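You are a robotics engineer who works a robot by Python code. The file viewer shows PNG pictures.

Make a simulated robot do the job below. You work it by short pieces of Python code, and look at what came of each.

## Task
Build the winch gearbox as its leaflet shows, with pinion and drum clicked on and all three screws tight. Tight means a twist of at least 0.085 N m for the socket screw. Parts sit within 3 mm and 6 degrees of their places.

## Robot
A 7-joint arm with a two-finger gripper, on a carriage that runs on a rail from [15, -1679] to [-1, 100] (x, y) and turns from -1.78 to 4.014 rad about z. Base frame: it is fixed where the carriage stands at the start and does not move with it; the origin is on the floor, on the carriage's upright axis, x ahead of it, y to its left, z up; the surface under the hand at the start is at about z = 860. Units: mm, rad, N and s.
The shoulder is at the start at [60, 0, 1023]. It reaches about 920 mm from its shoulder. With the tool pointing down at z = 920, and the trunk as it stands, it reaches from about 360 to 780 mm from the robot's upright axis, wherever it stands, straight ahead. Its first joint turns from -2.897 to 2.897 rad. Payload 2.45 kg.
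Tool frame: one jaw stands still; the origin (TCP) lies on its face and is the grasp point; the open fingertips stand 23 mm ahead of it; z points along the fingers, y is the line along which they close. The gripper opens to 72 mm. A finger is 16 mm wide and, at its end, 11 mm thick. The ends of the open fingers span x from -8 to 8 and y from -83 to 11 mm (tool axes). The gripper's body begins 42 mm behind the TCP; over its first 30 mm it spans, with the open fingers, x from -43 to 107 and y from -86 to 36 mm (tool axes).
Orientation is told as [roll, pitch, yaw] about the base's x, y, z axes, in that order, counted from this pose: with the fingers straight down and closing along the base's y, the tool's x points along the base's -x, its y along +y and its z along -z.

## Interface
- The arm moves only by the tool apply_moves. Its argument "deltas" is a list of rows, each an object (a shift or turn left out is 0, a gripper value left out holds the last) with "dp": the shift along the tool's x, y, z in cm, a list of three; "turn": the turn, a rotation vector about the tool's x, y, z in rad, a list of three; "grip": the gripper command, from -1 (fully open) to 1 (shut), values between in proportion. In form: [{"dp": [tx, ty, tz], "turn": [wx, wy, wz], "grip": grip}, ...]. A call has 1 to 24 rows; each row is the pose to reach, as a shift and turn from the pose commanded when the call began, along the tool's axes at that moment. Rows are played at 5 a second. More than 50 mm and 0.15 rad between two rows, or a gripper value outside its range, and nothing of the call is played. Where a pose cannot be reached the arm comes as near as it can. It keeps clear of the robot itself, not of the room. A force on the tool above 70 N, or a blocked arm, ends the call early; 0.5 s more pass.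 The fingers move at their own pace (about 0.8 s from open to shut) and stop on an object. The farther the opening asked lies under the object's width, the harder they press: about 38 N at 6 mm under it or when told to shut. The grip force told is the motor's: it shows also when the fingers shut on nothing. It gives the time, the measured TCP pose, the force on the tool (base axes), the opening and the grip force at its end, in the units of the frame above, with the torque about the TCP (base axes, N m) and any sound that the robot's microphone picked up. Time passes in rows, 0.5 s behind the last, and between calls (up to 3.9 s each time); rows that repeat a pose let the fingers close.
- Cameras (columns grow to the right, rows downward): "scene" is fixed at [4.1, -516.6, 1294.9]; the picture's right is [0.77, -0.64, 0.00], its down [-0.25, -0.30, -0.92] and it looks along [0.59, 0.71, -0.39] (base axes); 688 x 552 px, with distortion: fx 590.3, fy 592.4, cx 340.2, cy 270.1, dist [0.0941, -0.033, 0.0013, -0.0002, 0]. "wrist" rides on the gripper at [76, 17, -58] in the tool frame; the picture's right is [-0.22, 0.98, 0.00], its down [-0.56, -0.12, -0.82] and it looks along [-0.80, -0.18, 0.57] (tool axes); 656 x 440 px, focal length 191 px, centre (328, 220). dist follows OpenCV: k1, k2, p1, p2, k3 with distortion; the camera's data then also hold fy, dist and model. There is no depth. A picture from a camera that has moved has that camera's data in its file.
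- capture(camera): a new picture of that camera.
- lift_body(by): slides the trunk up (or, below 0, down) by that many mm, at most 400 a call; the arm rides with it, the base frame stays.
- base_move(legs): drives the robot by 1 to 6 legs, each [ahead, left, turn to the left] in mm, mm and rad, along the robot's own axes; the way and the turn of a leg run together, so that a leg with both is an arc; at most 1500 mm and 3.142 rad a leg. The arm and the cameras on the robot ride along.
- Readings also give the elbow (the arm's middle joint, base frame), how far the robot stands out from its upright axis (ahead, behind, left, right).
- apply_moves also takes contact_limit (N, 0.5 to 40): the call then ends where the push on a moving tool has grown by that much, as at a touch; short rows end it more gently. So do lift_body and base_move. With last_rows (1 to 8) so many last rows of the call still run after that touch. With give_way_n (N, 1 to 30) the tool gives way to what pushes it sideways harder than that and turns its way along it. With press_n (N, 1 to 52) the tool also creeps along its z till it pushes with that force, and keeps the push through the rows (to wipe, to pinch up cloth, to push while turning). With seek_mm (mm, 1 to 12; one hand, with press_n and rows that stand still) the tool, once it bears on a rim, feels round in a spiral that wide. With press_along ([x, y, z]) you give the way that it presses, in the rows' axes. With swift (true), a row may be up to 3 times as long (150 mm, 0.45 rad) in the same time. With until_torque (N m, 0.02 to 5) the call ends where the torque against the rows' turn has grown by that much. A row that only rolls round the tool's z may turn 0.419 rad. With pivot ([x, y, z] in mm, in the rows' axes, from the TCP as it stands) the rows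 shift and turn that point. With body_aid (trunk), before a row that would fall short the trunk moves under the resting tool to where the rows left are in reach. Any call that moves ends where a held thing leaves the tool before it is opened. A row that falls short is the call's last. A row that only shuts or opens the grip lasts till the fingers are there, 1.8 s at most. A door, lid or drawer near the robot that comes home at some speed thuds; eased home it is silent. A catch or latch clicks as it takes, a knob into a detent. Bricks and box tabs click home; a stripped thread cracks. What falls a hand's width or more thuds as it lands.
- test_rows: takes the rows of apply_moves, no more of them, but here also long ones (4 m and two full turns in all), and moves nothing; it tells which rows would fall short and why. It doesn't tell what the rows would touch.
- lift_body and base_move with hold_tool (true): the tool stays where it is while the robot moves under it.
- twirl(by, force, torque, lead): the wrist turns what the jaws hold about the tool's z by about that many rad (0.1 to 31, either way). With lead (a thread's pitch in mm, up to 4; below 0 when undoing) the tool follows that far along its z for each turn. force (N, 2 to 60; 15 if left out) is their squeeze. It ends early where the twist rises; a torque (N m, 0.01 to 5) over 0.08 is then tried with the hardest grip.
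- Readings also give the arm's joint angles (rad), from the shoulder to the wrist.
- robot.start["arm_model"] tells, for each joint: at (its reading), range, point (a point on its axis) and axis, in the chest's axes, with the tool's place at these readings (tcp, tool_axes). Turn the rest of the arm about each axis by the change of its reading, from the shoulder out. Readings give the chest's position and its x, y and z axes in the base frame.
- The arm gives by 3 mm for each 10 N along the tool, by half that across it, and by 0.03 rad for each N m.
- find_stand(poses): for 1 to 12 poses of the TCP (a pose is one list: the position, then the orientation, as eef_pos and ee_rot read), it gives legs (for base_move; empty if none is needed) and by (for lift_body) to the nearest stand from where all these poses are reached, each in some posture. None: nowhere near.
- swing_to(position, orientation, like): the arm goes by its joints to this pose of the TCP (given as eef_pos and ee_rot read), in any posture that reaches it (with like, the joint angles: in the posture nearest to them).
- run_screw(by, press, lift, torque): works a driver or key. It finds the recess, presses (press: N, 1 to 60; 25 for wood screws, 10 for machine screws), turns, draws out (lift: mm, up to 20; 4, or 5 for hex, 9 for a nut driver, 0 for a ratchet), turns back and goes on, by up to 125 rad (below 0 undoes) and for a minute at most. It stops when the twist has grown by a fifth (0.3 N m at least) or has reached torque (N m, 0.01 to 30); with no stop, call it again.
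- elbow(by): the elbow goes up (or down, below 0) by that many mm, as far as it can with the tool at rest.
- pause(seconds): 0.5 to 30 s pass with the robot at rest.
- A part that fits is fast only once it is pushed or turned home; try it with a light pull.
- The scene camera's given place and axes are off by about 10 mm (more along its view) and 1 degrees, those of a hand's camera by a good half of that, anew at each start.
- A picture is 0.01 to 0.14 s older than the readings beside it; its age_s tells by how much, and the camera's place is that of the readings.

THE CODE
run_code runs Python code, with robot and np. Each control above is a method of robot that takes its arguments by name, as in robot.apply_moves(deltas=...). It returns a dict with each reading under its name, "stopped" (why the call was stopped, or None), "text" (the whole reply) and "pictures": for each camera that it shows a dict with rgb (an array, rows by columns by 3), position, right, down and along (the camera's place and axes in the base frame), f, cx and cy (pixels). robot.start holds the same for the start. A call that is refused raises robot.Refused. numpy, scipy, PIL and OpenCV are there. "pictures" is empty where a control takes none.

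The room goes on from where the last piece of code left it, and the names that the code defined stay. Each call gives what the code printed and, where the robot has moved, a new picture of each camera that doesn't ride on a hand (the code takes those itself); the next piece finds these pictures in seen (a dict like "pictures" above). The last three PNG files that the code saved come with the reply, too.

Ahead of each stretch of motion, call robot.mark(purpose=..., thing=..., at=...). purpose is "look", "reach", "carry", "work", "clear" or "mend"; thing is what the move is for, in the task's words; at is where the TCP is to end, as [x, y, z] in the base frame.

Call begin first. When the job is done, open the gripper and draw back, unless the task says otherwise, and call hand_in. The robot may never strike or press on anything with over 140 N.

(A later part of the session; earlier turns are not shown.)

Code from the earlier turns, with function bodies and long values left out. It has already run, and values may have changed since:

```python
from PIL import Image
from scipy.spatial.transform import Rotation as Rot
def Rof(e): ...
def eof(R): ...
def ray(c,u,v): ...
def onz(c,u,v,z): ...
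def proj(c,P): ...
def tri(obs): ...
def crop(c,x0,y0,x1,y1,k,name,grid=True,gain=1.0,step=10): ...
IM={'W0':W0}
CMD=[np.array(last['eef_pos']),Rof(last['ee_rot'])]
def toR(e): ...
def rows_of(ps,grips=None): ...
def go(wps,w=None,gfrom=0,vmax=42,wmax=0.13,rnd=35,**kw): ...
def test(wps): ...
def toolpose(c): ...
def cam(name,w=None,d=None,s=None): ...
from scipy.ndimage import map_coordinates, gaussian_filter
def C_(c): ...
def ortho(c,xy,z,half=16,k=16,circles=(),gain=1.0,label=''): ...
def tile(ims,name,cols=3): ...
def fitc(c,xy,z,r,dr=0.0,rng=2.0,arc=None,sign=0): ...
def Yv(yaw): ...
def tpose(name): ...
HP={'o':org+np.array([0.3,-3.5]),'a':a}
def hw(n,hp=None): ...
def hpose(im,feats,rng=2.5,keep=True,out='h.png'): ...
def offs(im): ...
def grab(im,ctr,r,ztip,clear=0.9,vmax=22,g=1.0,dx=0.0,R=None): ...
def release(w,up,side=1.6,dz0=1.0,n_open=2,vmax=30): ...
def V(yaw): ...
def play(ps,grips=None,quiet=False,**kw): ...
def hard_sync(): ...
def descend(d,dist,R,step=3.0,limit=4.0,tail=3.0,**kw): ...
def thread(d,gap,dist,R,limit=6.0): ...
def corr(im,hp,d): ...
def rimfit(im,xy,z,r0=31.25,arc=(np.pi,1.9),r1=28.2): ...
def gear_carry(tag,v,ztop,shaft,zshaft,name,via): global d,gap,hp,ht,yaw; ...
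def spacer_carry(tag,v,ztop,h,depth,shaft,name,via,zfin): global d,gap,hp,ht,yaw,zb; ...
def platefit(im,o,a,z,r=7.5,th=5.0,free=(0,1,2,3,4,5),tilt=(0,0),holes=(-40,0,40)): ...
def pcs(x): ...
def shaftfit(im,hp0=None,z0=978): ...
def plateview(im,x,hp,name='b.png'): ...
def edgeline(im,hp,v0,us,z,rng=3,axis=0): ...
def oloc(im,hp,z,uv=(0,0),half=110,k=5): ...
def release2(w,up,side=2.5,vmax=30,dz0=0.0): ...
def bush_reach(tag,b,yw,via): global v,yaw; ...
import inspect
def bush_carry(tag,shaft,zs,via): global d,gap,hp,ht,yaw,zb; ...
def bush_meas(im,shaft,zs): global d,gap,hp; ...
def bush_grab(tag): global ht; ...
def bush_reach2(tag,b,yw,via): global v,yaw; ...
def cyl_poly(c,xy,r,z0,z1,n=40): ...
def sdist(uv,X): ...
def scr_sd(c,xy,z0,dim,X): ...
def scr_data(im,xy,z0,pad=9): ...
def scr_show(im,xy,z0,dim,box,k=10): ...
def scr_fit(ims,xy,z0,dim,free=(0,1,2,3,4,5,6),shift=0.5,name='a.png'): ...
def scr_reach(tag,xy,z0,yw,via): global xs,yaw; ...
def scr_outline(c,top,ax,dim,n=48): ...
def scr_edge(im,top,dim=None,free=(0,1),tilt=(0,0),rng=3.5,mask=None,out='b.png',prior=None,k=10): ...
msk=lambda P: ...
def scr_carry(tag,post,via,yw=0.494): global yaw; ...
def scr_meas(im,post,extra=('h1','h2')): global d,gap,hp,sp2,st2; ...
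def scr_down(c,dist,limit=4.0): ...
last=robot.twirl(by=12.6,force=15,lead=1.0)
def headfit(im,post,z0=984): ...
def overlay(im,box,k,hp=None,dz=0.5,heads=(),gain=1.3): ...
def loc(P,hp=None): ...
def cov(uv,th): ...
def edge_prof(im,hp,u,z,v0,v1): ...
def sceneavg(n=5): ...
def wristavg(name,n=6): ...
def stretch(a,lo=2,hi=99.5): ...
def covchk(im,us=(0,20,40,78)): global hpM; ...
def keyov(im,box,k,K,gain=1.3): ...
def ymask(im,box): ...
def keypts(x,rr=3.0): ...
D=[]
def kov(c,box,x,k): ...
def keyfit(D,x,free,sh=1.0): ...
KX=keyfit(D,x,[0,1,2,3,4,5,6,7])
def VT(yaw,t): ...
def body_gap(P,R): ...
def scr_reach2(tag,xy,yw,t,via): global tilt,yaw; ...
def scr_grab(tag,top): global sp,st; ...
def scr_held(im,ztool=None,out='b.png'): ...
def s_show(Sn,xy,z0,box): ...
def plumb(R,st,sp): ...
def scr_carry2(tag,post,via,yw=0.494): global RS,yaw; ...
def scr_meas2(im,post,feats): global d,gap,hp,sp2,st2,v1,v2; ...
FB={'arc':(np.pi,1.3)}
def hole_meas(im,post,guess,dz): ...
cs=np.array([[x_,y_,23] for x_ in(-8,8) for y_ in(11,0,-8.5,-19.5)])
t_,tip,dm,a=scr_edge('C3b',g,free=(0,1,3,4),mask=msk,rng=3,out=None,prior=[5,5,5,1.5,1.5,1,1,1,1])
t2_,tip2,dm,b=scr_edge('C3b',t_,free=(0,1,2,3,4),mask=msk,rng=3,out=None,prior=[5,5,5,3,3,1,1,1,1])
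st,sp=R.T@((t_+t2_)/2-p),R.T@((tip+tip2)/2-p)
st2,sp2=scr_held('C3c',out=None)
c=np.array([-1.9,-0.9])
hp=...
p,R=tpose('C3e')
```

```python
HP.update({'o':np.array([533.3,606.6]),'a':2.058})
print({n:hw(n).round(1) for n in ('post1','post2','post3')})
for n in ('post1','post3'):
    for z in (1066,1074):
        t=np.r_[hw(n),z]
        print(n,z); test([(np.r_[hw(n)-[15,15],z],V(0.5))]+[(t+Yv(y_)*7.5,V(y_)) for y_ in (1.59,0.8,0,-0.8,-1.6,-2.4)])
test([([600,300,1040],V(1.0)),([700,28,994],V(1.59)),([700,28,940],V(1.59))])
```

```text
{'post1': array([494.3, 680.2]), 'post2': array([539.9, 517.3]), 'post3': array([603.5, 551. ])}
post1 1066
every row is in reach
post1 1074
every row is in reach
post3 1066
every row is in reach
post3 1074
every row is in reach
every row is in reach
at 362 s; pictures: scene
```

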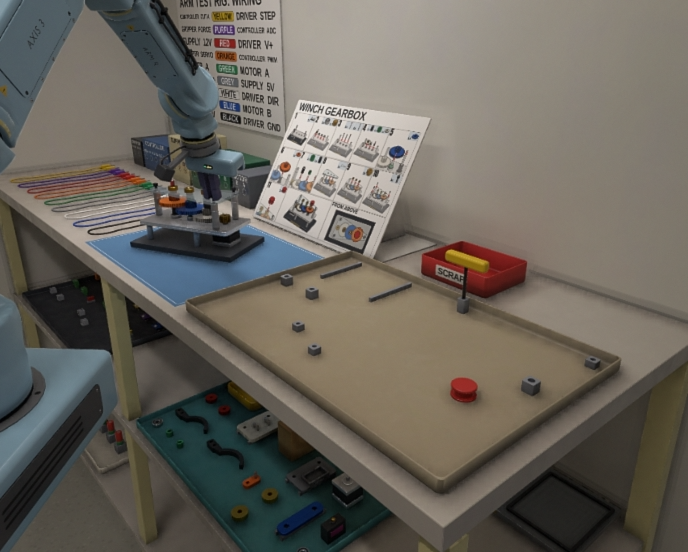

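```python
robot.mark(purpose='clear',thing='screw',at=(CMD[0]+[0,0,30]).tolist())
release(15,28,side=1.6,dz0=0.8)
wristavg('C3f',3)
yaw=1.59; T=np.r_[KX[:2],0]+Yv(yaw)*14; T[2]=960.4+10+23
robot.mark(purpose='reach',thing='hex key',at=[T[0]+6,T[1],940])
go([([560,440,1036],VT(0.68,-0.2)),([680,80,1022],V(1.5)),([T[0],T[1]+3,1012],V(yaw)),(T,V(yaw))],w=30,gfrom=0.15,vmax=46,wmax=0.14,rnd=30)
wristavg('Ya',3); crop(IM['Ya'],0,0,656,440,2,'a.png',step=20)
crop(IM['C3f'],228,70,528,250,4,'c.png',gain=1.2)
c=cam('Ya'); uv=proj(c,keypts(KX)); b=np.r_[np.maximum(uv.min(0)-12,0),uv.max(0)+12].astype(int); Image.fromarray(kov(c,b,KX,5)).save('b.png')
```

```text
time=363.4  eef_pos=[531.7, 518.6, 1031.0]  ee_rot=[0.06, -0.272, 0.476]  contact_force=[-0.2, 0.2, 0.2]  torque=[-0.01, 0.01, 0.01]  width=14.2  grip_force=0.1 | stopped: None
   aim [ 531.6   517.99 1029.83] meas-aim [0.1  0.61 1.17] cmd [ 531.62  518.08 1030.05] rot mrad [  58.21 -269.74]
time=366.5  eef_pos=[692.1, 27.7, 992.1]  ee_rot=[0.0, -0.002, 1.588]  contact_force=[-0.2, 0.1, -0.1]  torque=[-0.01, 0.01, 0.0]  width=29.4  grip_force=0.0 | stopped: None
   aim [693.67  27.96 993.4 ] meas-aim [-1.57 -0.26 -1.3 ] cmd [693.38  27.9  993.14] rot mrad [ 0.02 -0.2 ]
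at 367 s; pictures: scene, a.png, c.png, b.png
```

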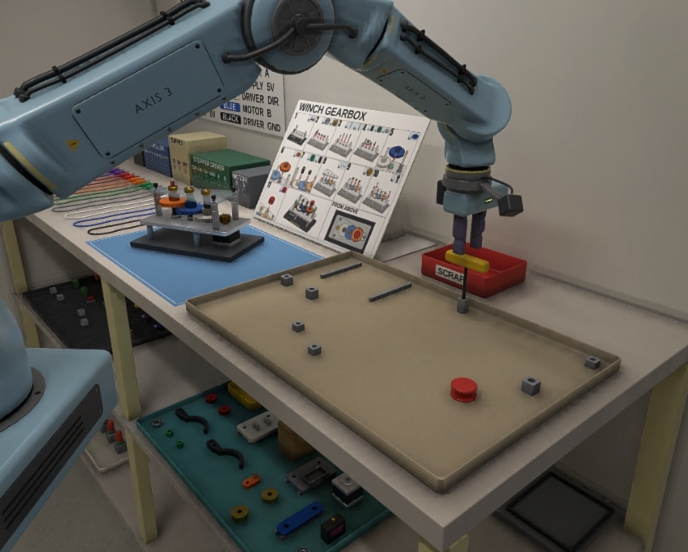

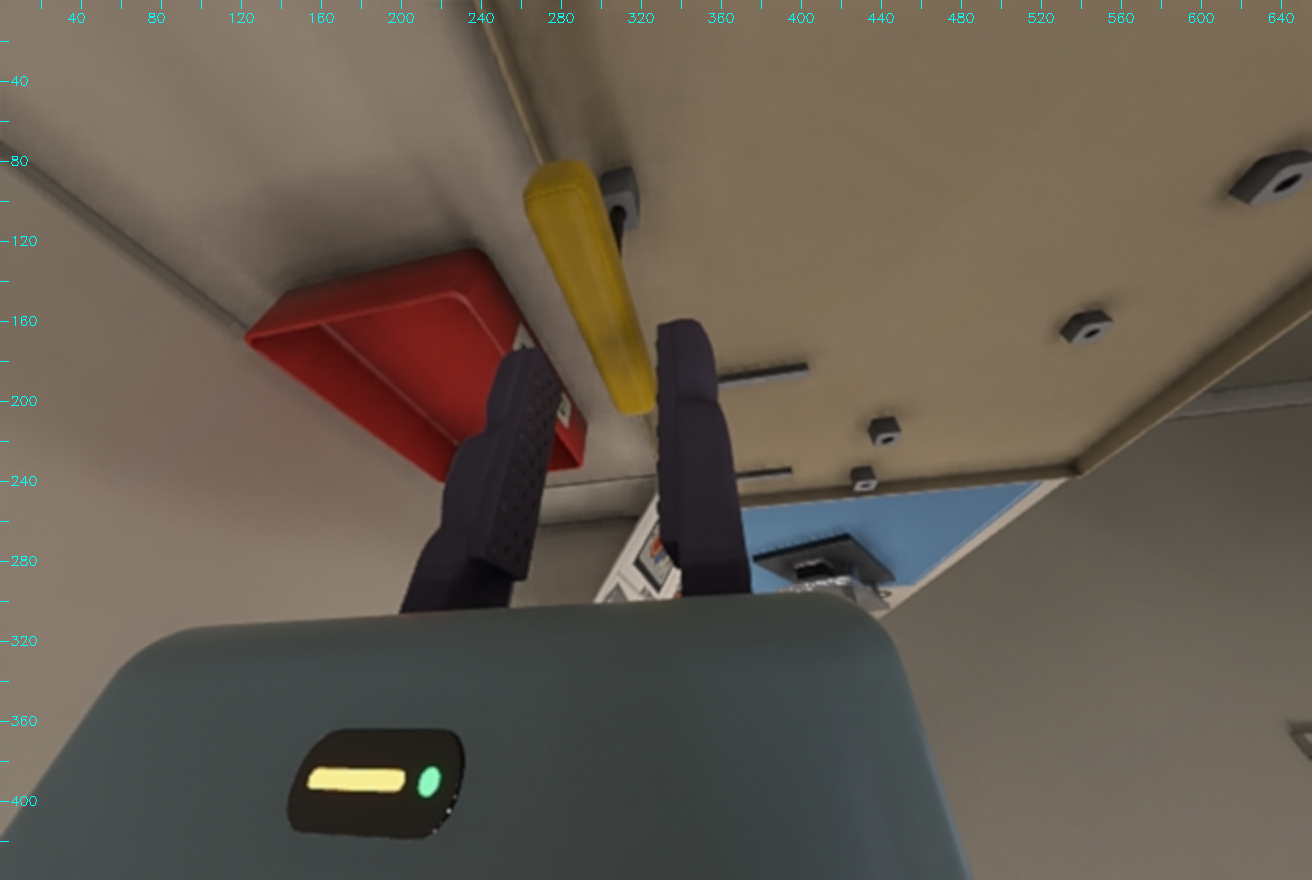

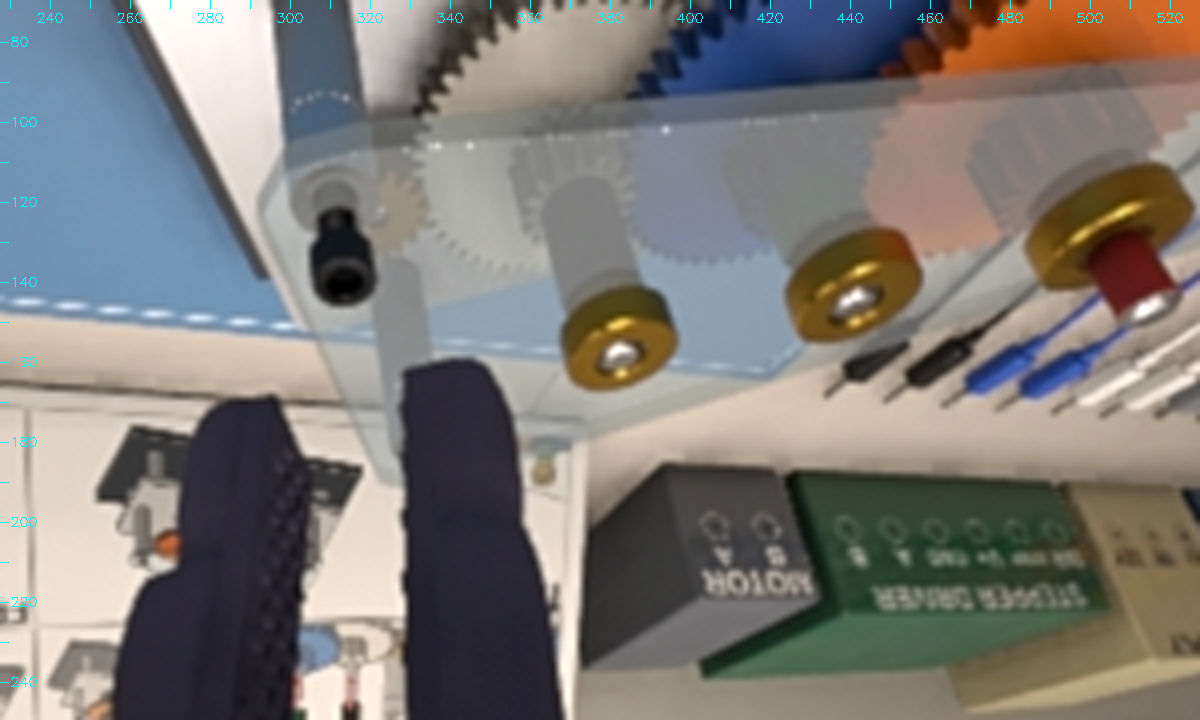

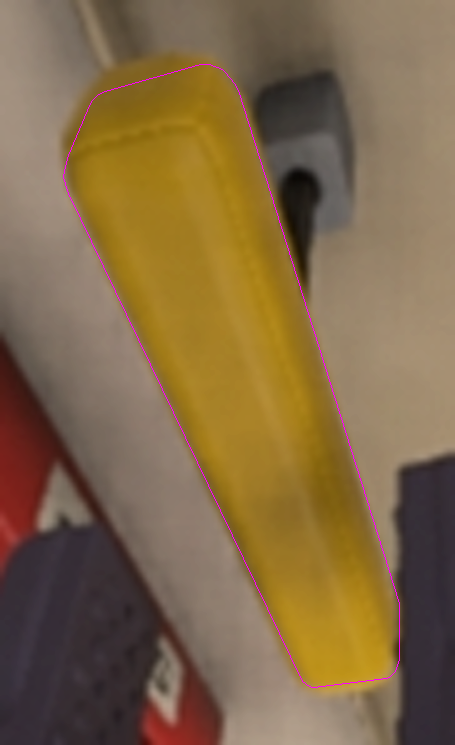

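```python
c=cam('Ya'); uv=proj(c,keypts(KX)); x0,y0=(uv.min(0)-8).astype(int); x1,y1=(uv.max(0)+8).astype(int); Y,X=np.mgrid[y0:y1,x0:x1]
DY=(c,np.c_[X.ravel(),Y.ravel()].astype(float),ymask('Ya',(x0,y0,x1,y1)).ravel(),(x0,y0,x1,y1))
KX2=keyfit([DY]+D,KX,[0,1,2,3,4,5,6,7]); KY=keyfit([DY],KX2,[0,1,3],sh=0.001)
from scipy.ndimage import map_coordinates as mc
def shaft_pts(im,A,B,zs,r=2.8):
    """centre of the dark shaft across the line A-B, at heights zs"""
    c=C_(im); img=(c['rgb'].astype(float).max(2)/255)**1.0; out=[]
    for z in zs:
        P=A+(B-A)*(z-A[2])/(B[2]-A[2]); q=proj(c,np.array([P,P+(B-A)/np.linalg.norm(B-A)])); tg=q[1]-q[0]; tg/=np.linalg.norm(tg); n=np.array([-tg[1],tg[0]])
        w=r*c['f']/((P-c['position'])@np.array(c['along'])); s=np.arange(-w*1.4-4,w*1.4+4,0.1)
        f=np.mean([mc(img,(q[0]+tg*k+s[:,None]*n)[:,::-1].T,order=3) for k in(-1,0,1)],0); g=np.gradient(gaussian_filter(f,3))
        i=np.argmin(np.where(s<w*0.3,g,9)); j=np.argmax(np.where(s>-w*0.3,g,-9)); out.append((q[0]+n*(s[i]+s[j])/2,(s[j]-s[i])/w*r,n))
    return out
A=np.array([707.7,28.2,880.]); B=np.array([707.7,28.2,945.])
for im,zs in (('C2a',np.arange(890,940,6)),('C3a',np.arange(890,940,6)),('C3b',np.arange(890,940,6)),('U3a',np.arange(890,915,5)),('S3a',np.arange(890,940,6))):
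    c=cam(im); o=shaft_pts(im,A,B,zs); dv=A[:2]-np.array(c['position'][:2]); dv/=np.linalg.norm(dv); nv=np.array([-dv[1],dv[0]])
    lat=[(onz(c,*q,z)[:2]-A[:2])@nv for (q,w,n),z in zip(o,zs)]; print(im,'normal',nv.round(2),'lateral',np.round(lat,2),'slope %.4f'%np.polyfit(zs,lat,1)[0],'width',np.round(np.median([w for _,w,_ in o]),2))
tile([ortho('Ya',(708,28),885,16,20,[(707.7,28.2,3.5)],gain=1.6),kov(cam('Ya'),np.array(DY[3]),KY,4)],'b.png')
```

```text
key [707.58  27.93 952.2    1.58  73.59  14.12  16.49   0.  ] shifts [ 0.5 -0.   0.  -0.1  2.  -0.1 -0.4  0.9 -0.4 -0.  -0.1 -0.2 -0.3 -0.1
 -0.4 -0.8  0.2 -0. ]
key [707.87  27.8  952.2    1.58  73.59  14.12  16.49   0.  ] shifts [-0. -0.]
C2a normal [0.42 0.91] lateral [-1.08 -1.07 -1.07 -0.95 -0.98 -0.86 -0.89 -0.91 -0.86] slope 0.0050 width 4.96
C3a normal [-0.63  0.78] lateral [-0.98 -0.91 -0.99 -1.02 -0.99 -0.99 -0.95 -0.91 -0.83] slope 0.0019 width 4.84
C3b normal [-0.64  0.76] lateral [-0.1  -0.18 -0.09 -0.1  -0.11 -0.15 -0.05 -0.02  0.01] slope 0.0027 width 5.14
U3a normal [-0.84  0.55] lateral [-0.01 -0.38 -0.35 -0.33 -0.34] slope -0.0120 width 6.85
S3a normal [-0.71  0.7 ] lateral [-1.6  -1.67 -1.55 -1.54 -1.63 -2.26  0.42 -1.3  -1.06] slope 0.0180 width 6.57
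at 367 s; pictures: b.png
```

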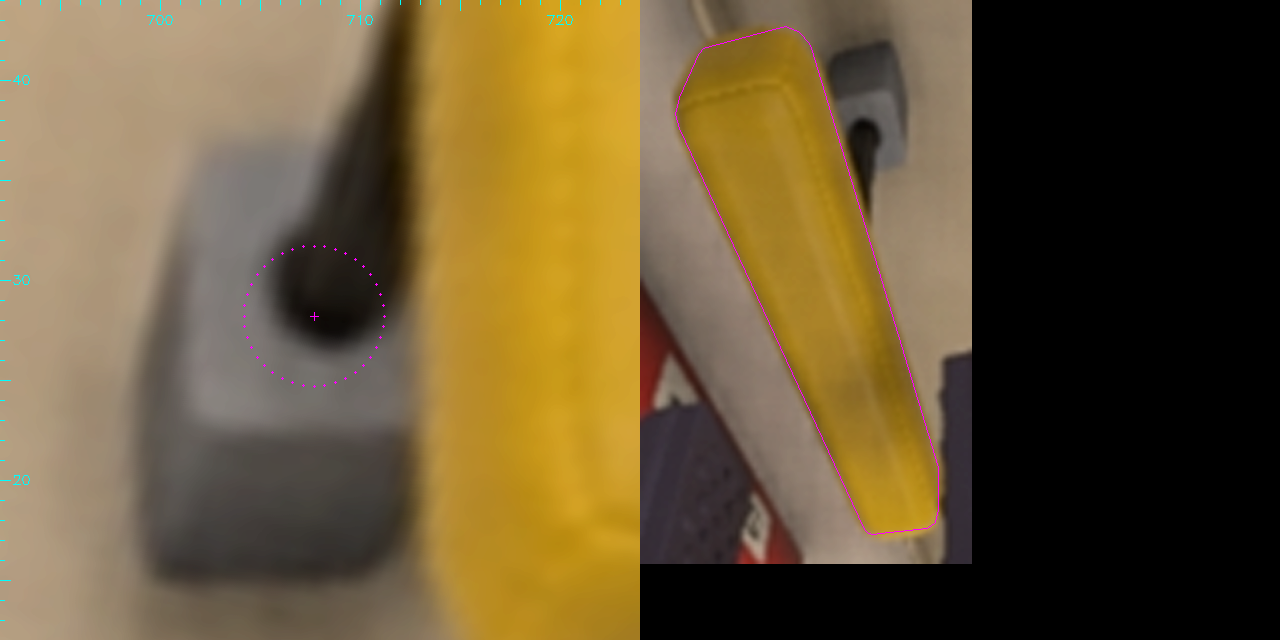

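```python
yaw=1.583
grab('Ya',(707.85,27.65),6.9,952.2-16-23,clear=1.6,R=V(yaw),vmax=24)
wristavg('Yb',3); p,R=tpose('Yb'); print(p,offs('Yb')); KGRAB=(CMD[0].copy(),CMD[1].copy())
crop(IM['Yb'],0,0,656,440,2,'a.png',step=20)
```

```text
time=368.2  eef_pos=[701.4, 27.7, 937.4]  ee_rot=[-0.001, -0.001, 1.582]  contact_force=[-0.4, 0.8, 0.0]  torque=[0.07, 0.02, 0.02]  width=14.7  grip_force=37.8 | stopped: None
   > mean force: [-0.72, 0.24, 0.74]
   aim [701.67  27.5  937.01] meas-aim [-0.27  0.2   0.39] cmd [701.62  27.52 937.07] rot mrad [-0.06 -0.02]
[701.27  28.26 937.47] [-0.36  0.74  0.4 ]
at 368 s; pictures: scene, a.png
```

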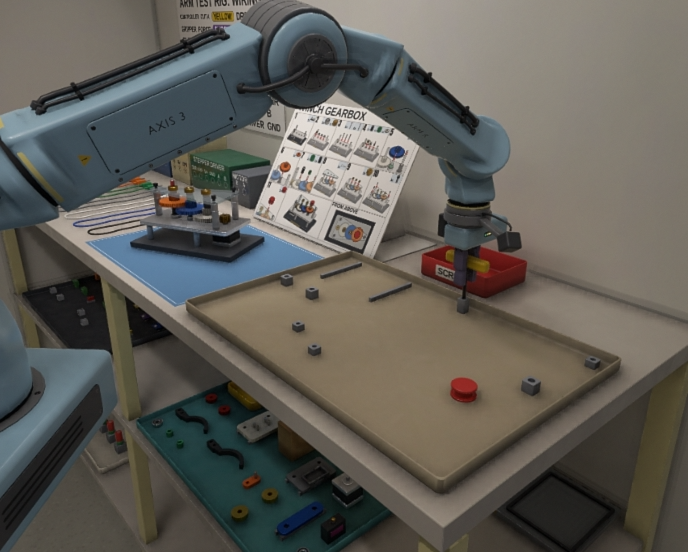

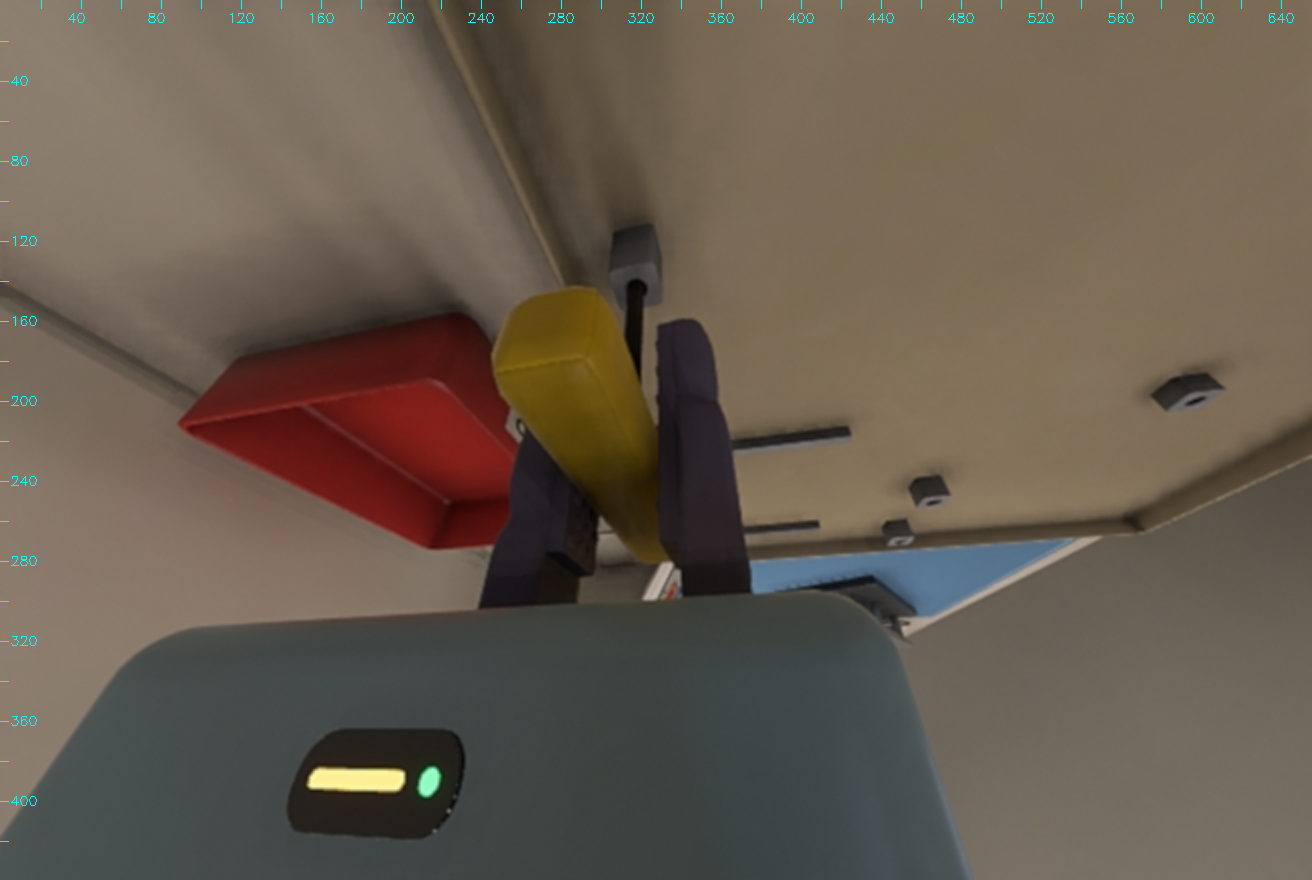

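```python
robot.mark(purpose='carry',thing='hex key',at=[*(hw('post2')+Yv(yaw)[:2]*7.3),1062])
p=CMD[0].copy(); play([(p+[0,0,z],V(yaw)) for z in (4,14,28,44,56)])
wristavg('Yc',4); Sn=sceneavg(8); p,R=tpose('Yc'); print(p)
tile([crop(IM['Yc'],290,80,350,200,7,None,gain=1.8),crop(Sn,440,205,500,325,7,None,gain=1.4)],'b.png')
for z in (66,70,74): P=p+R@[0,-7.3,z]; print(z,proj(cam('Yc'),P[None]),proj(Sn,P[None]))
```

```text
time=369.7  eef_pos=[700.5, 28.2, 992.7]  ee_rot=[-0.001, -0.001, 1.582]  contact_force=[-0.2, 0.1, -0.9]  torque=[0.0, 0.02, 0.01]  width=14.7  grip_force=37.9 | stopped: None
   aim [701.62  27.52 993.07] meas-aim [-1.12  0.68 -0.37] cmd [701.46  27.59 993.01] rot mrad [-0.05 -0.06]
[700.03  29.12 992.64]
66 [[317.99 131.1 ]] [[463.64 275.09]]
70 [[318.13 127.81]] [[463.44 277.45]]
74 [[318.27 124.65]] [[463.24 279.8 ]]
at 370 s; pictures: scene, b.png
```

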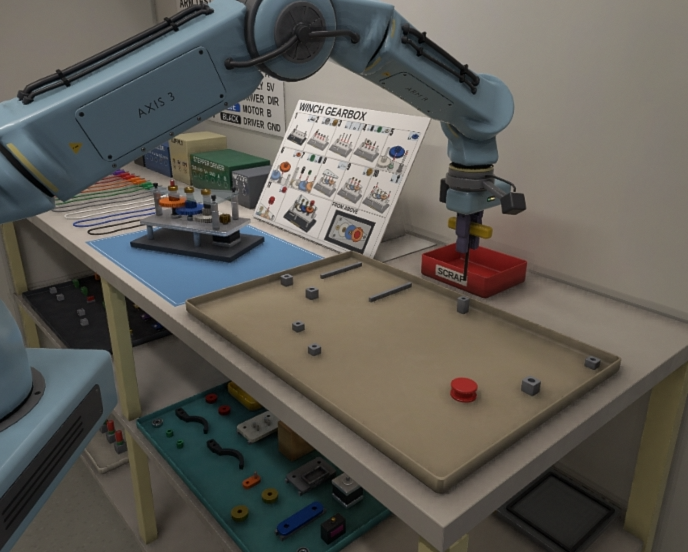

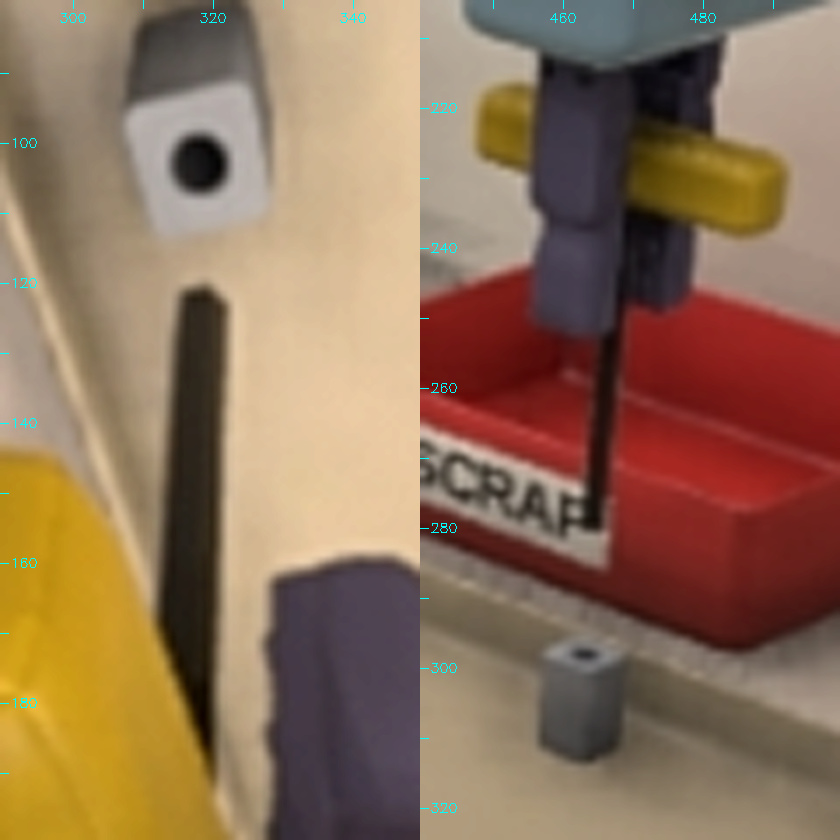

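```python
cY=cam('Yc'); p,R=tpose('Yc')
H,r_=tri([(cY,318.0,103.0),(Sn,462.9,298.0)]); print('stand hole',H,r_)
for zt in (888,889,890,891): print(zt,onz(cY,318,103,zt),onz(cam('Ya'),309.0,106.0,zt),proj(Sn,onz(cY,318,103,zt)[None]))
o=shaft_pts('Yc',p+R@[0.5,-7.3,72],p+R@[0.5,-7.3,30],p[2]-np.arange(68,36,-4.0))
for (q,w,n),z in zip(o,p[2]-np.arange(68,36,-4.0)):
    d_=ray(cY,*q); dt=R.T@d_; ot=R.T@(np.array(cY['position'])-p); print(np.round(ot+dt*(0.5-ot[0])/dt[0],2),round(w,2))
# tip outline: near corner
for z in (71,72.4,73.5,74.5):
    P=onz(cY,318.9,120.4,p[2]-z); print(z,R.T@(P-p))
p0,R0=tpose('Yb'); print('hole in tool at grasp',R0.T@(onz(cam('Yb'),318.4,143.3,889.5)-p0))
crop(IM['Yb'],300,105,340,175,12,'b.png',gain=2)
```

```text
stand hole [708.57  28.41 887.49] [[-0.4, -0.6], [-0.3, -0.1]]
888 [708.29  28.65 888.  ] [707.82  28.22 888.  ] [[462.41 297.59]]
889 [708.16  28.23 889.  ] [707.64  27.8  889.  ] [[462.61 297.12]]
890 [708.03  27.82 890.  ] [707.47  27.38 890.  ] [[462.81 296.65]]
891 [707.89  27.41 891.  ] [707.29  26.96 891.  ] [[463.01 296.18]]
[ 0.5  -7.07 67.9 ] 5.02
[ 0.5  -7.07 63.9 ] 4.93
[ 0.5  -7.13 59.93] 4.84
[ 0.5  -7.15 55.95] 4.81
[ 0.5  -7.17 51.96] 4.78
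[ 0.5  -7.13 47.94] 4.74
[ 0.5  -7.17 43.96] 4.88
[ 0.5  -7.12 39.94] 4.84
71 [ 4.18 -5.69 71.01]
72.4 [ 3.48 -5.9  72.41]
73.5 [ 2.94 -6.07 73.51]
74.5 [ 2.45 -6.23 74.51]
hole in tool at grasp [ 2.58 -5.9  47.97]
at 370 s; pictures: b.png
```

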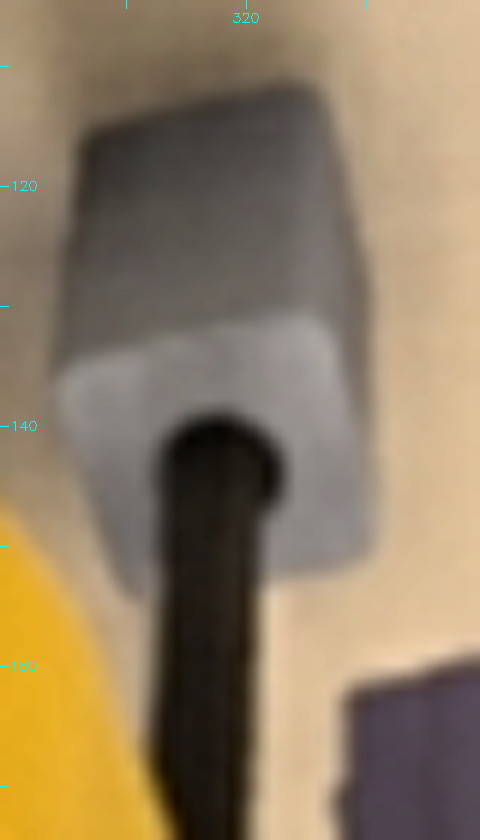

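```python
KT=np.array([0.8,-7.05,72.4]); STAND=np.array([708.3,28.6,887.5])
t=np.r_[539.5,517.0,984.5+7]-V(yaw)@KT
go([([680,80,1050],V(yaw)),([t[0]+8,t[1]-30,t[2]+16],V(yaw)),([t[0],t[1],t[2]+12],V(yaw)),(t,V(yaw))],vmax=46,rnd=25)
wristavg('Y1',4); crop(IM['Y1'],0,0,656,440,2,'a.png',step=20); crop(IM['Y1'],290,90,350,150,14,'b.png',gain=1.6)
```

```text
time=372.9  eef_pos=[684.4, 73.5, 1041.6]  ee_rot=[-0.003, -0.003, 2.922]  contact_force=[-0.3, -0.6, -1.0]  torque=[-0.02, 0.02, -0.01]  width=14.7  grip_force=38.1 | stopped: None
   > out of reach, approached as far as the arm can: row 12 (row 12: joint 7 at its end (1 is at the shoulder); short by 6.0 mm and 0.122 rad)
   aim [ 539.    509.89 1063.9 ] meas-aim [ 145.4  -436.39  -22.3 ] cmd [ 547.    455.58 1062.75] rot mrad [ 6.73 -8.19]
at 373 s; pictures: scene, a.png, b.png
```

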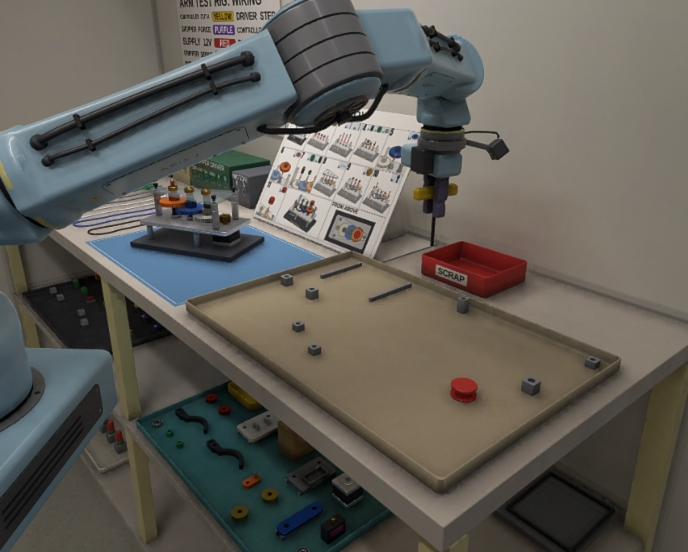

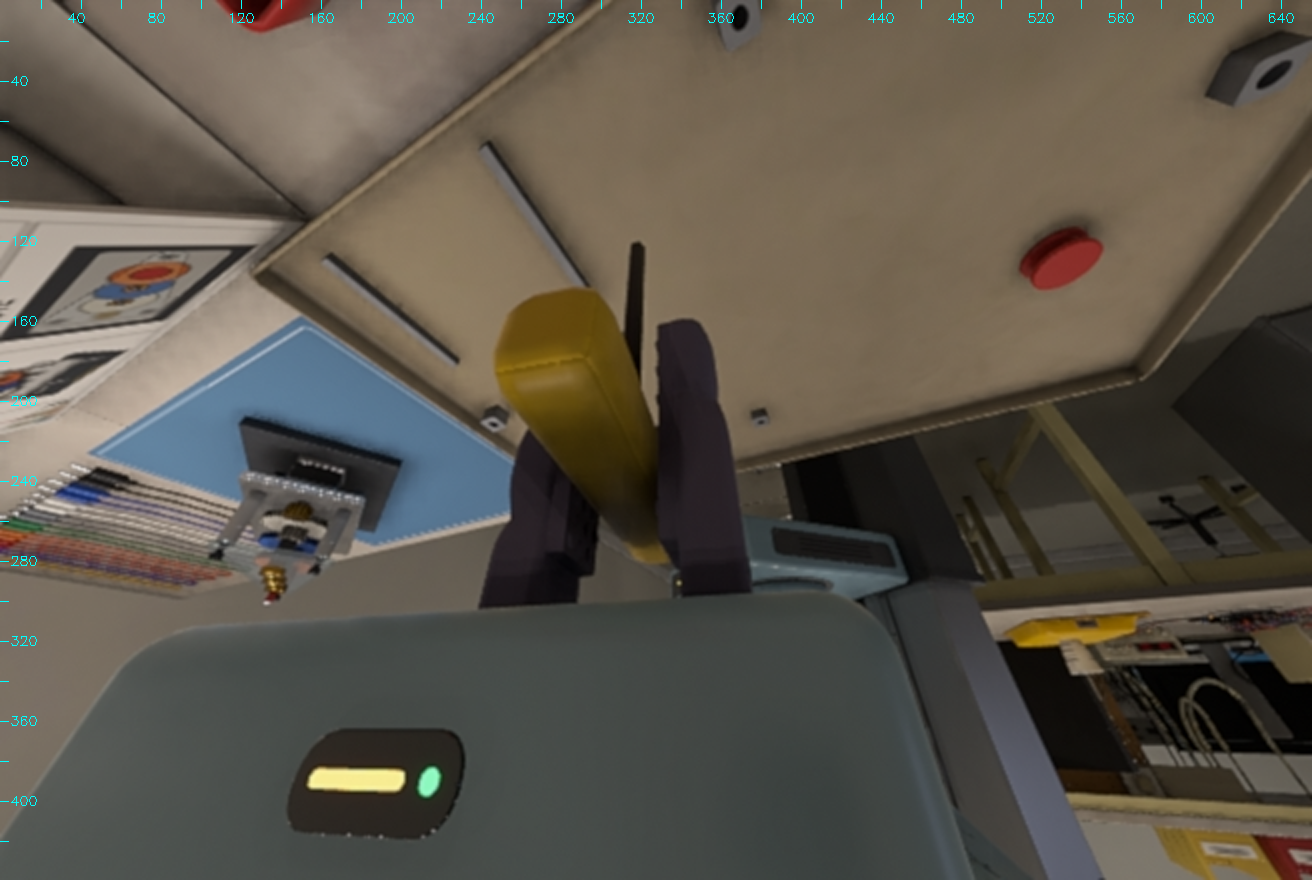

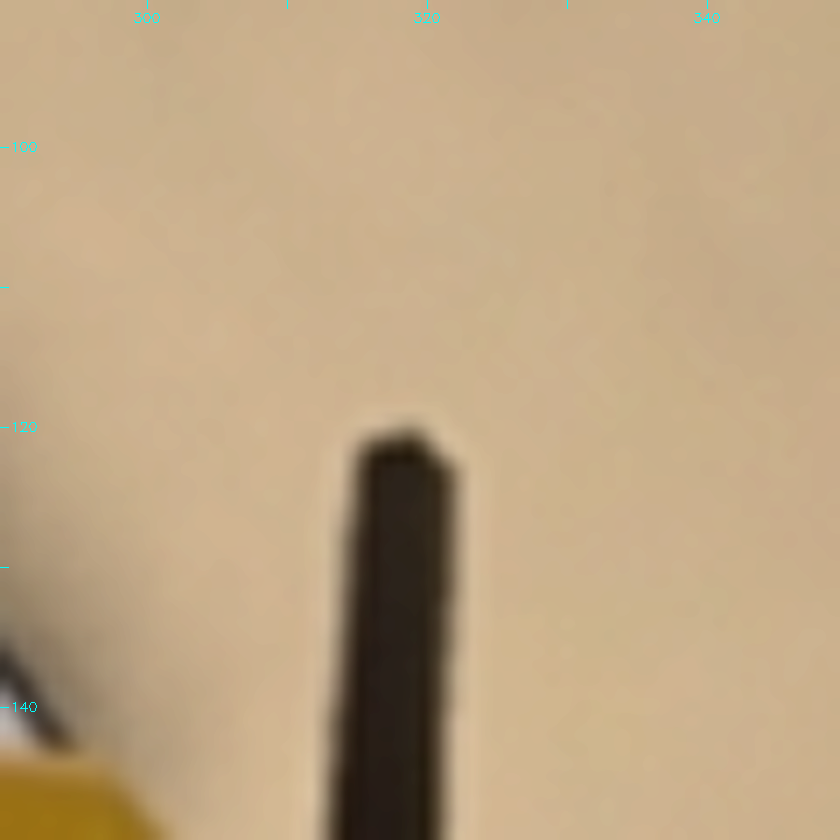

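```python
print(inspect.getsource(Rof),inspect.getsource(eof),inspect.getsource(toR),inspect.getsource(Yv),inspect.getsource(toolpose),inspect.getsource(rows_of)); print(R0)
import types
fn={k:f for k,f in globals().items() if isinstance(f,types.FunctionType)}
def gl(co):
    s=set(co.co_names)
    for k in co.co_consts:
        if isinstance(k,types.CodeType): s|=gl(k)
    return s
use={}
for k,f in fn.items():
    for n in gl(f.__code__):
        if n in globals() and not callable(globals()[n]) and not isinstance(globals()[n],types.ModuleType): use.setdefault(n,[]).append(k)
print({k:v for k,v in use.items()})
```

```text
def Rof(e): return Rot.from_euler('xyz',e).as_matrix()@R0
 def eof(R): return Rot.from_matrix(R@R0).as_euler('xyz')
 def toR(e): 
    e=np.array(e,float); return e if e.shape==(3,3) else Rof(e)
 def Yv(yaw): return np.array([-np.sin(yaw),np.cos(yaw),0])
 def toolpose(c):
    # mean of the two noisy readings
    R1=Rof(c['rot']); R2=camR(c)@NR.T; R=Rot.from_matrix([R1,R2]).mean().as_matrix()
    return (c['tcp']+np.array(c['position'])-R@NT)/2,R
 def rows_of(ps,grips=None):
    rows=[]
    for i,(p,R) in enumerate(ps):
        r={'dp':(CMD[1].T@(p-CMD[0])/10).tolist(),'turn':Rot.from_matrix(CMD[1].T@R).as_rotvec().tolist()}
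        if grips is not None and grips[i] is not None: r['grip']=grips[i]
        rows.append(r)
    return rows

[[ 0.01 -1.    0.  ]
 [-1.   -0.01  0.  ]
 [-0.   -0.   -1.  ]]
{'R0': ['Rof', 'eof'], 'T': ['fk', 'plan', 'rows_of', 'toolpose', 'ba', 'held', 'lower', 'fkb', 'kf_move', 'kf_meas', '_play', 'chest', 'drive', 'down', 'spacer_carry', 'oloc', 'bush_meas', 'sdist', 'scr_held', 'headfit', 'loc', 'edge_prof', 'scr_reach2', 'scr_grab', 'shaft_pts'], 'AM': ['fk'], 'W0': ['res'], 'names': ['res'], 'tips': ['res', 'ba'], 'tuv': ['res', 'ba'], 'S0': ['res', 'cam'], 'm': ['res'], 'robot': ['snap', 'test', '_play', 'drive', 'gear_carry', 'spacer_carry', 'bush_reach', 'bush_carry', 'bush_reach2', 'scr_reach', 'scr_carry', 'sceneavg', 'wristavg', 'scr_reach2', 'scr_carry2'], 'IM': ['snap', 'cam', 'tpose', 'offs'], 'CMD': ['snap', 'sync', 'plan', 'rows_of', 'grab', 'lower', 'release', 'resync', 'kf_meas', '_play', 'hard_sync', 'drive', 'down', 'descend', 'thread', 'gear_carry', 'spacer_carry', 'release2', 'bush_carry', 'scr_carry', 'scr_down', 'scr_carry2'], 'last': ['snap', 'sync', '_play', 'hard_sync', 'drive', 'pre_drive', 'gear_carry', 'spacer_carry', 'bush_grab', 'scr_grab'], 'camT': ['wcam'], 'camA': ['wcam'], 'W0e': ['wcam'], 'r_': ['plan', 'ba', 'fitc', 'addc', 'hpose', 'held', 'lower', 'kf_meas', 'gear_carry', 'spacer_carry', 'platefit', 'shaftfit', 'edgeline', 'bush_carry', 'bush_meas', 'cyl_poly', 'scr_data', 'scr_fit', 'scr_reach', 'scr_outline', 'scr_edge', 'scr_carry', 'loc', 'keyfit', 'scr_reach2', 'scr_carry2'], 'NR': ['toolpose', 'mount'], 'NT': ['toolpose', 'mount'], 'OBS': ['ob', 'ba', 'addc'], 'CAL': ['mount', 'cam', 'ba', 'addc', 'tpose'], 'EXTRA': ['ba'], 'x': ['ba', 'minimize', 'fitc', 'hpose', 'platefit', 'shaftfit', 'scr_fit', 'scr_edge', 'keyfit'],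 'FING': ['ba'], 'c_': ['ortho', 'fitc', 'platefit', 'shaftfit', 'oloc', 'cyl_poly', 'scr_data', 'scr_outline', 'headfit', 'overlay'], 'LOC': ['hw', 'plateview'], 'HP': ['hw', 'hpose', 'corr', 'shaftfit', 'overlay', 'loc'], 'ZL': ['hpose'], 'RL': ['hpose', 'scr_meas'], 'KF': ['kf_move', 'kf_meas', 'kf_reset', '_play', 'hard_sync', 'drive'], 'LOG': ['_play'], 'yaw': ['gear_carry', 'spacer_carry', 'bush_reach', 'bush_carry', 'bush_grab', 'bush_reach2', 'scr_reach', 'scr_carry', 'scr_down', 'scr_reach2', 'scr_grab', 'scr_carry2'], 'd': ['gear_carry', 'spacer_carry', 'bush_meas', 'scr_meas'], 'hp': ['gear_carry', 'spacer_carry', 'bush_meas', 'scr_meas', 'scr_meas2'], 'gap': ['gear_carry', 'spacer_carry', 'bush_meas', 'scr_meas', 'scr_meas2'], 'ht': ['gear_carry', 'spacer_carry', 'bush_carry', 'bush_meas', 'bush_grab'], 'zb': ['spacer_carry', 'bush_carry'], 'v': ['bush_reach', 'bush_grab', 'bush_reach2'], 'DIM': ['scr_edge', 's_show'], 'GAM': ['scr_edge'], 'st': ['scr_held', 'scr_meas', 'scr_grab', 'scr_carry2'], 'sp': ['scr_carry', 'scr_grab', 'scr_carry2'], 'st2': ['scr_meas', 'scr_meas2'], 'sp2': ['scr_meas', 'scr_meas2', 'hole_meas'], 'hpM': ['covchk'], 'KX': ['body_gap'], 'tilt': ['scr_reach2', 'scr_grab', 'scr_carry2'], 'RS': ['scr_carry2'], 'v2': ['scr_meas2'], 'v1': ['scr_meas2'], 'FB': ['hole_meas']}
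at 373 s; pictures: none, as the robot has not moved
```

```python
R0=np.diag([-1.,1,-1])
def Rof(e): return Rot.from_euler('xyz',e).as_matrix()@np.diag([-1.,1,-1])
def eof(R): return Rot.from_matrix(R@np.diag([-1.,1,-1])).as_euler('xyz')
del IM['Y1']; hard_sync(); print(CMD[0],eof(CMD[1]),last['joint angles'])
yaw=1.583; t=np.r_[539.5,517.0,984.5+7]-V(yaw)@KT; print(t)
go([([t[0]+12,t[1]-40,t[2]+16],V(yaw+0.06)),([t[0],t[1],t[2]+12],V(yaw)),(t,V(yaw))],vmax=46,rnd=25)
wristavg('Y1',4); crop(IM['Y1'],0,0,656,440,2,'a.png',step=20); crop(IM['Y1'],290,90,350,150,14,'b.png',gain=1.6); print(last['joint angles'])
```

```text
[ 684.4   73.5 1041.6] [-0.   -0.    2.92] [1.382, 1.159, 1.178, 1.134, -1.545, 1.707, -3.009]
[ 532.44  517.71 1063.9 ]
time=376.0  eef_pos=[529.6, 512.8, 1063.9]  ee_rot=[-0.004, 0.002, 1.589]  contact_force=[-0.9, -0.1, 0.4]  torque=[-0.04, 0.01, -0.02]  width=14.7  grip_force=38.3 | stopped: None
   aim [ 532.44  517.71 1063.9 ] meas-aim [-2.84 -4.91  0.  ] cmd [ 530.58  515.8  1063.73] rot mrad [-0.98  0.24]
[0.707, 1.105, 1.255, 1.297, -1.56, 1.71, -0.833]
at 376 s; pictures: scene, a.png, b.png
```

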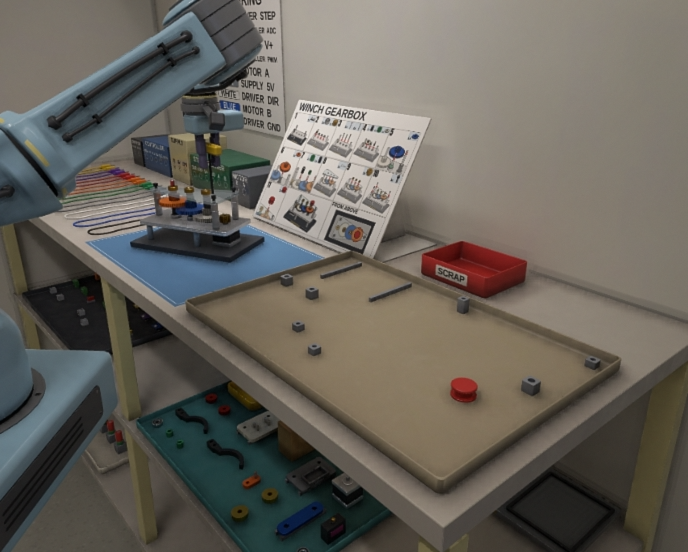

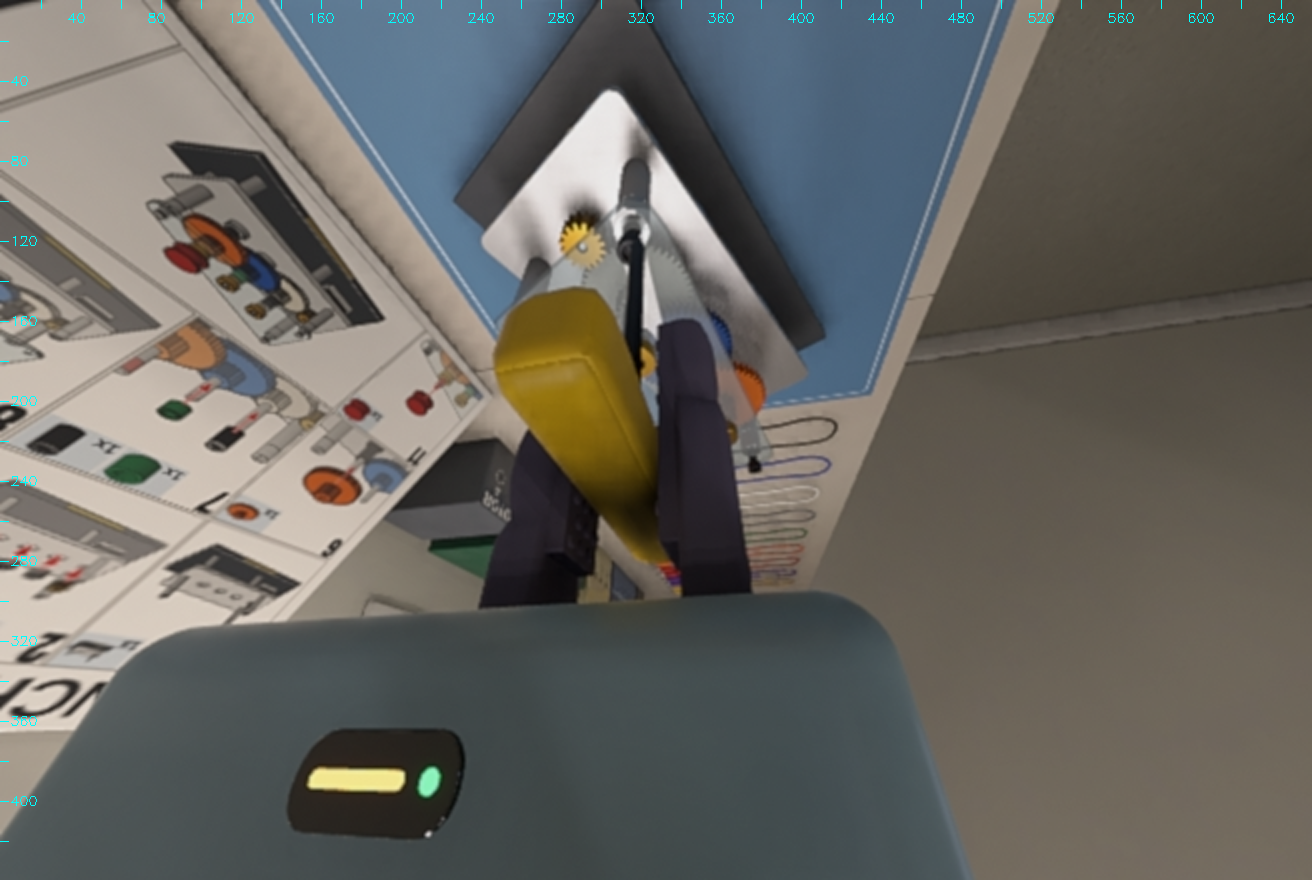

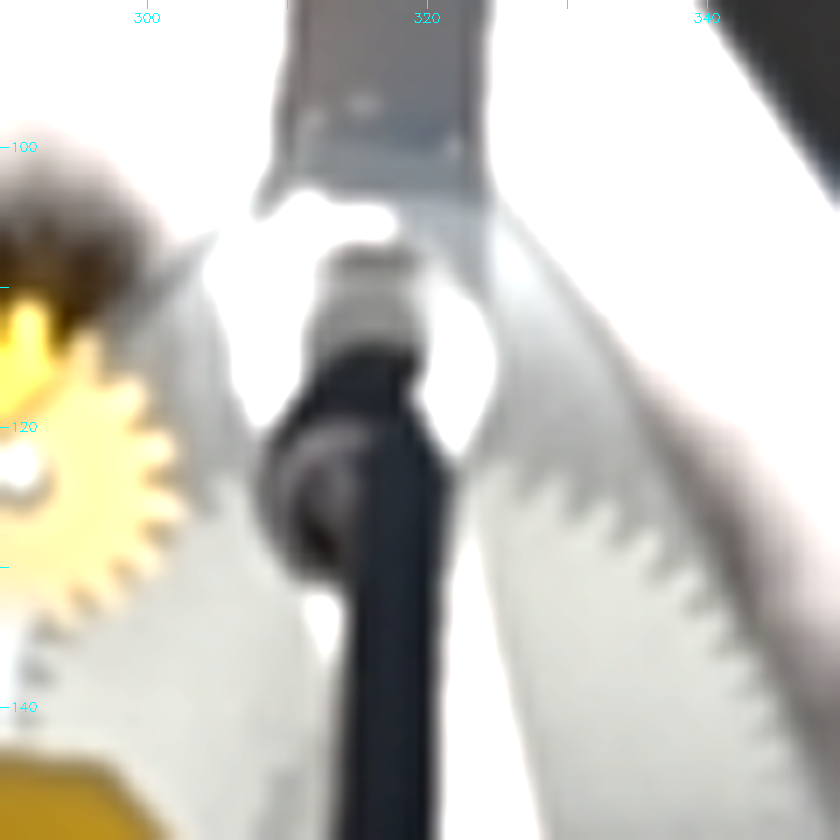

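```python
hard_sync(); IM['Y1']['cmd']=(CMD[0].copy(),CMD[1].copy()); print(last['elbow'])
def head_fit(im,xy,z,mask=None,free=(0,1),k=10):
    """head alone: outline of a 9.7 x 6 cylinder"""
    c=C_(im); P0=proj(c,np.array([[*xy,z-6.5]]))[0]; P1=proj(c,np.array([[*xy,z]]))[0]; dv=(P1-P0)/np.linalg.norm(P1-P0)
    m=lambda P:((P-P0)@dv>-2.0)&(True if mask is None else mask(P))
    return scr_edge(im,(*xy,z),free=free,mask=m,rng=2.5,out=None,k=k)
ims=[]
for im,n in (('C1f','post3'),('C2f','post1'),('C3f','post2')):
    q=hw(n); v0=fitc(im,q,968.8,3.4,dr=0.3,rng=2,arc=(np.pi,1.5)); t_,_,_,a=head_fit(im,v0[:2],984.5); c=cam(im); o=np.array(c['position'])
    dv=v0[:2]-o[:2]; s=(dv@dv)/((t_[:2]-o[:2])@dv); print(n,'hole',v0,'head height over post top',o[2]+(984.5-o[2])*s-968.8); ims.append(a)
km=lambda P:(P[:,0]<313.5)|((P[:,0]>319.5)&(P[:,1]<124))
t_,_,_,a=head_fit('Y1',(540,517.5),984.8,mask=km); ims.append(a); p,R=tpose('Y1'); print('tip',p+R@KT,'head',t_)
v0=fitc('Y1',t_,916.9,6.6,rng=2.5,**FB); print('foot',v0)
tile(ims,'b.png',4)
```

```text
[404.2, 214.4, 1270.4]
C1f top [598.99 550.92 984.5 ] tip [598.99 550.92 963.1 ] dim [ 2.95 15.4   4.85  6.  ] rms 0.90 34
post3 hole [599.59 551.22   4.43] head height over post top 16.413476679180803
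C2f top [495.42 680.09 984.5 ] tip [495.42 680.09 963.1 ] dim [ 2.95 15.4   4.85  6.  ] rms 0.11 47
post1 hole [495.78 680.62   3.66] head height over post top 15.163259226065861
C3f top [539.88 517.45 984.5 ] tip [539.88 517.45 963.1 ] dim [ 2.95 15.4   4.85  6.  ] rms 0.11 52
post2 hole [539.17 517.32   3.39] head height over post top 16.37153009283429
Y1 top [540.04 516.6  984.8 ] tip [540.04 516.6  963.4 ] dim [ 2.95 15.4   4.85  6.  ] rms 0.27 25
tip [536.09 512.45 991.74] head [540.04 516.6  984.8 ]
foot [539.86 516.77   6.6 ]
at 376 s; pictures: b.png
```

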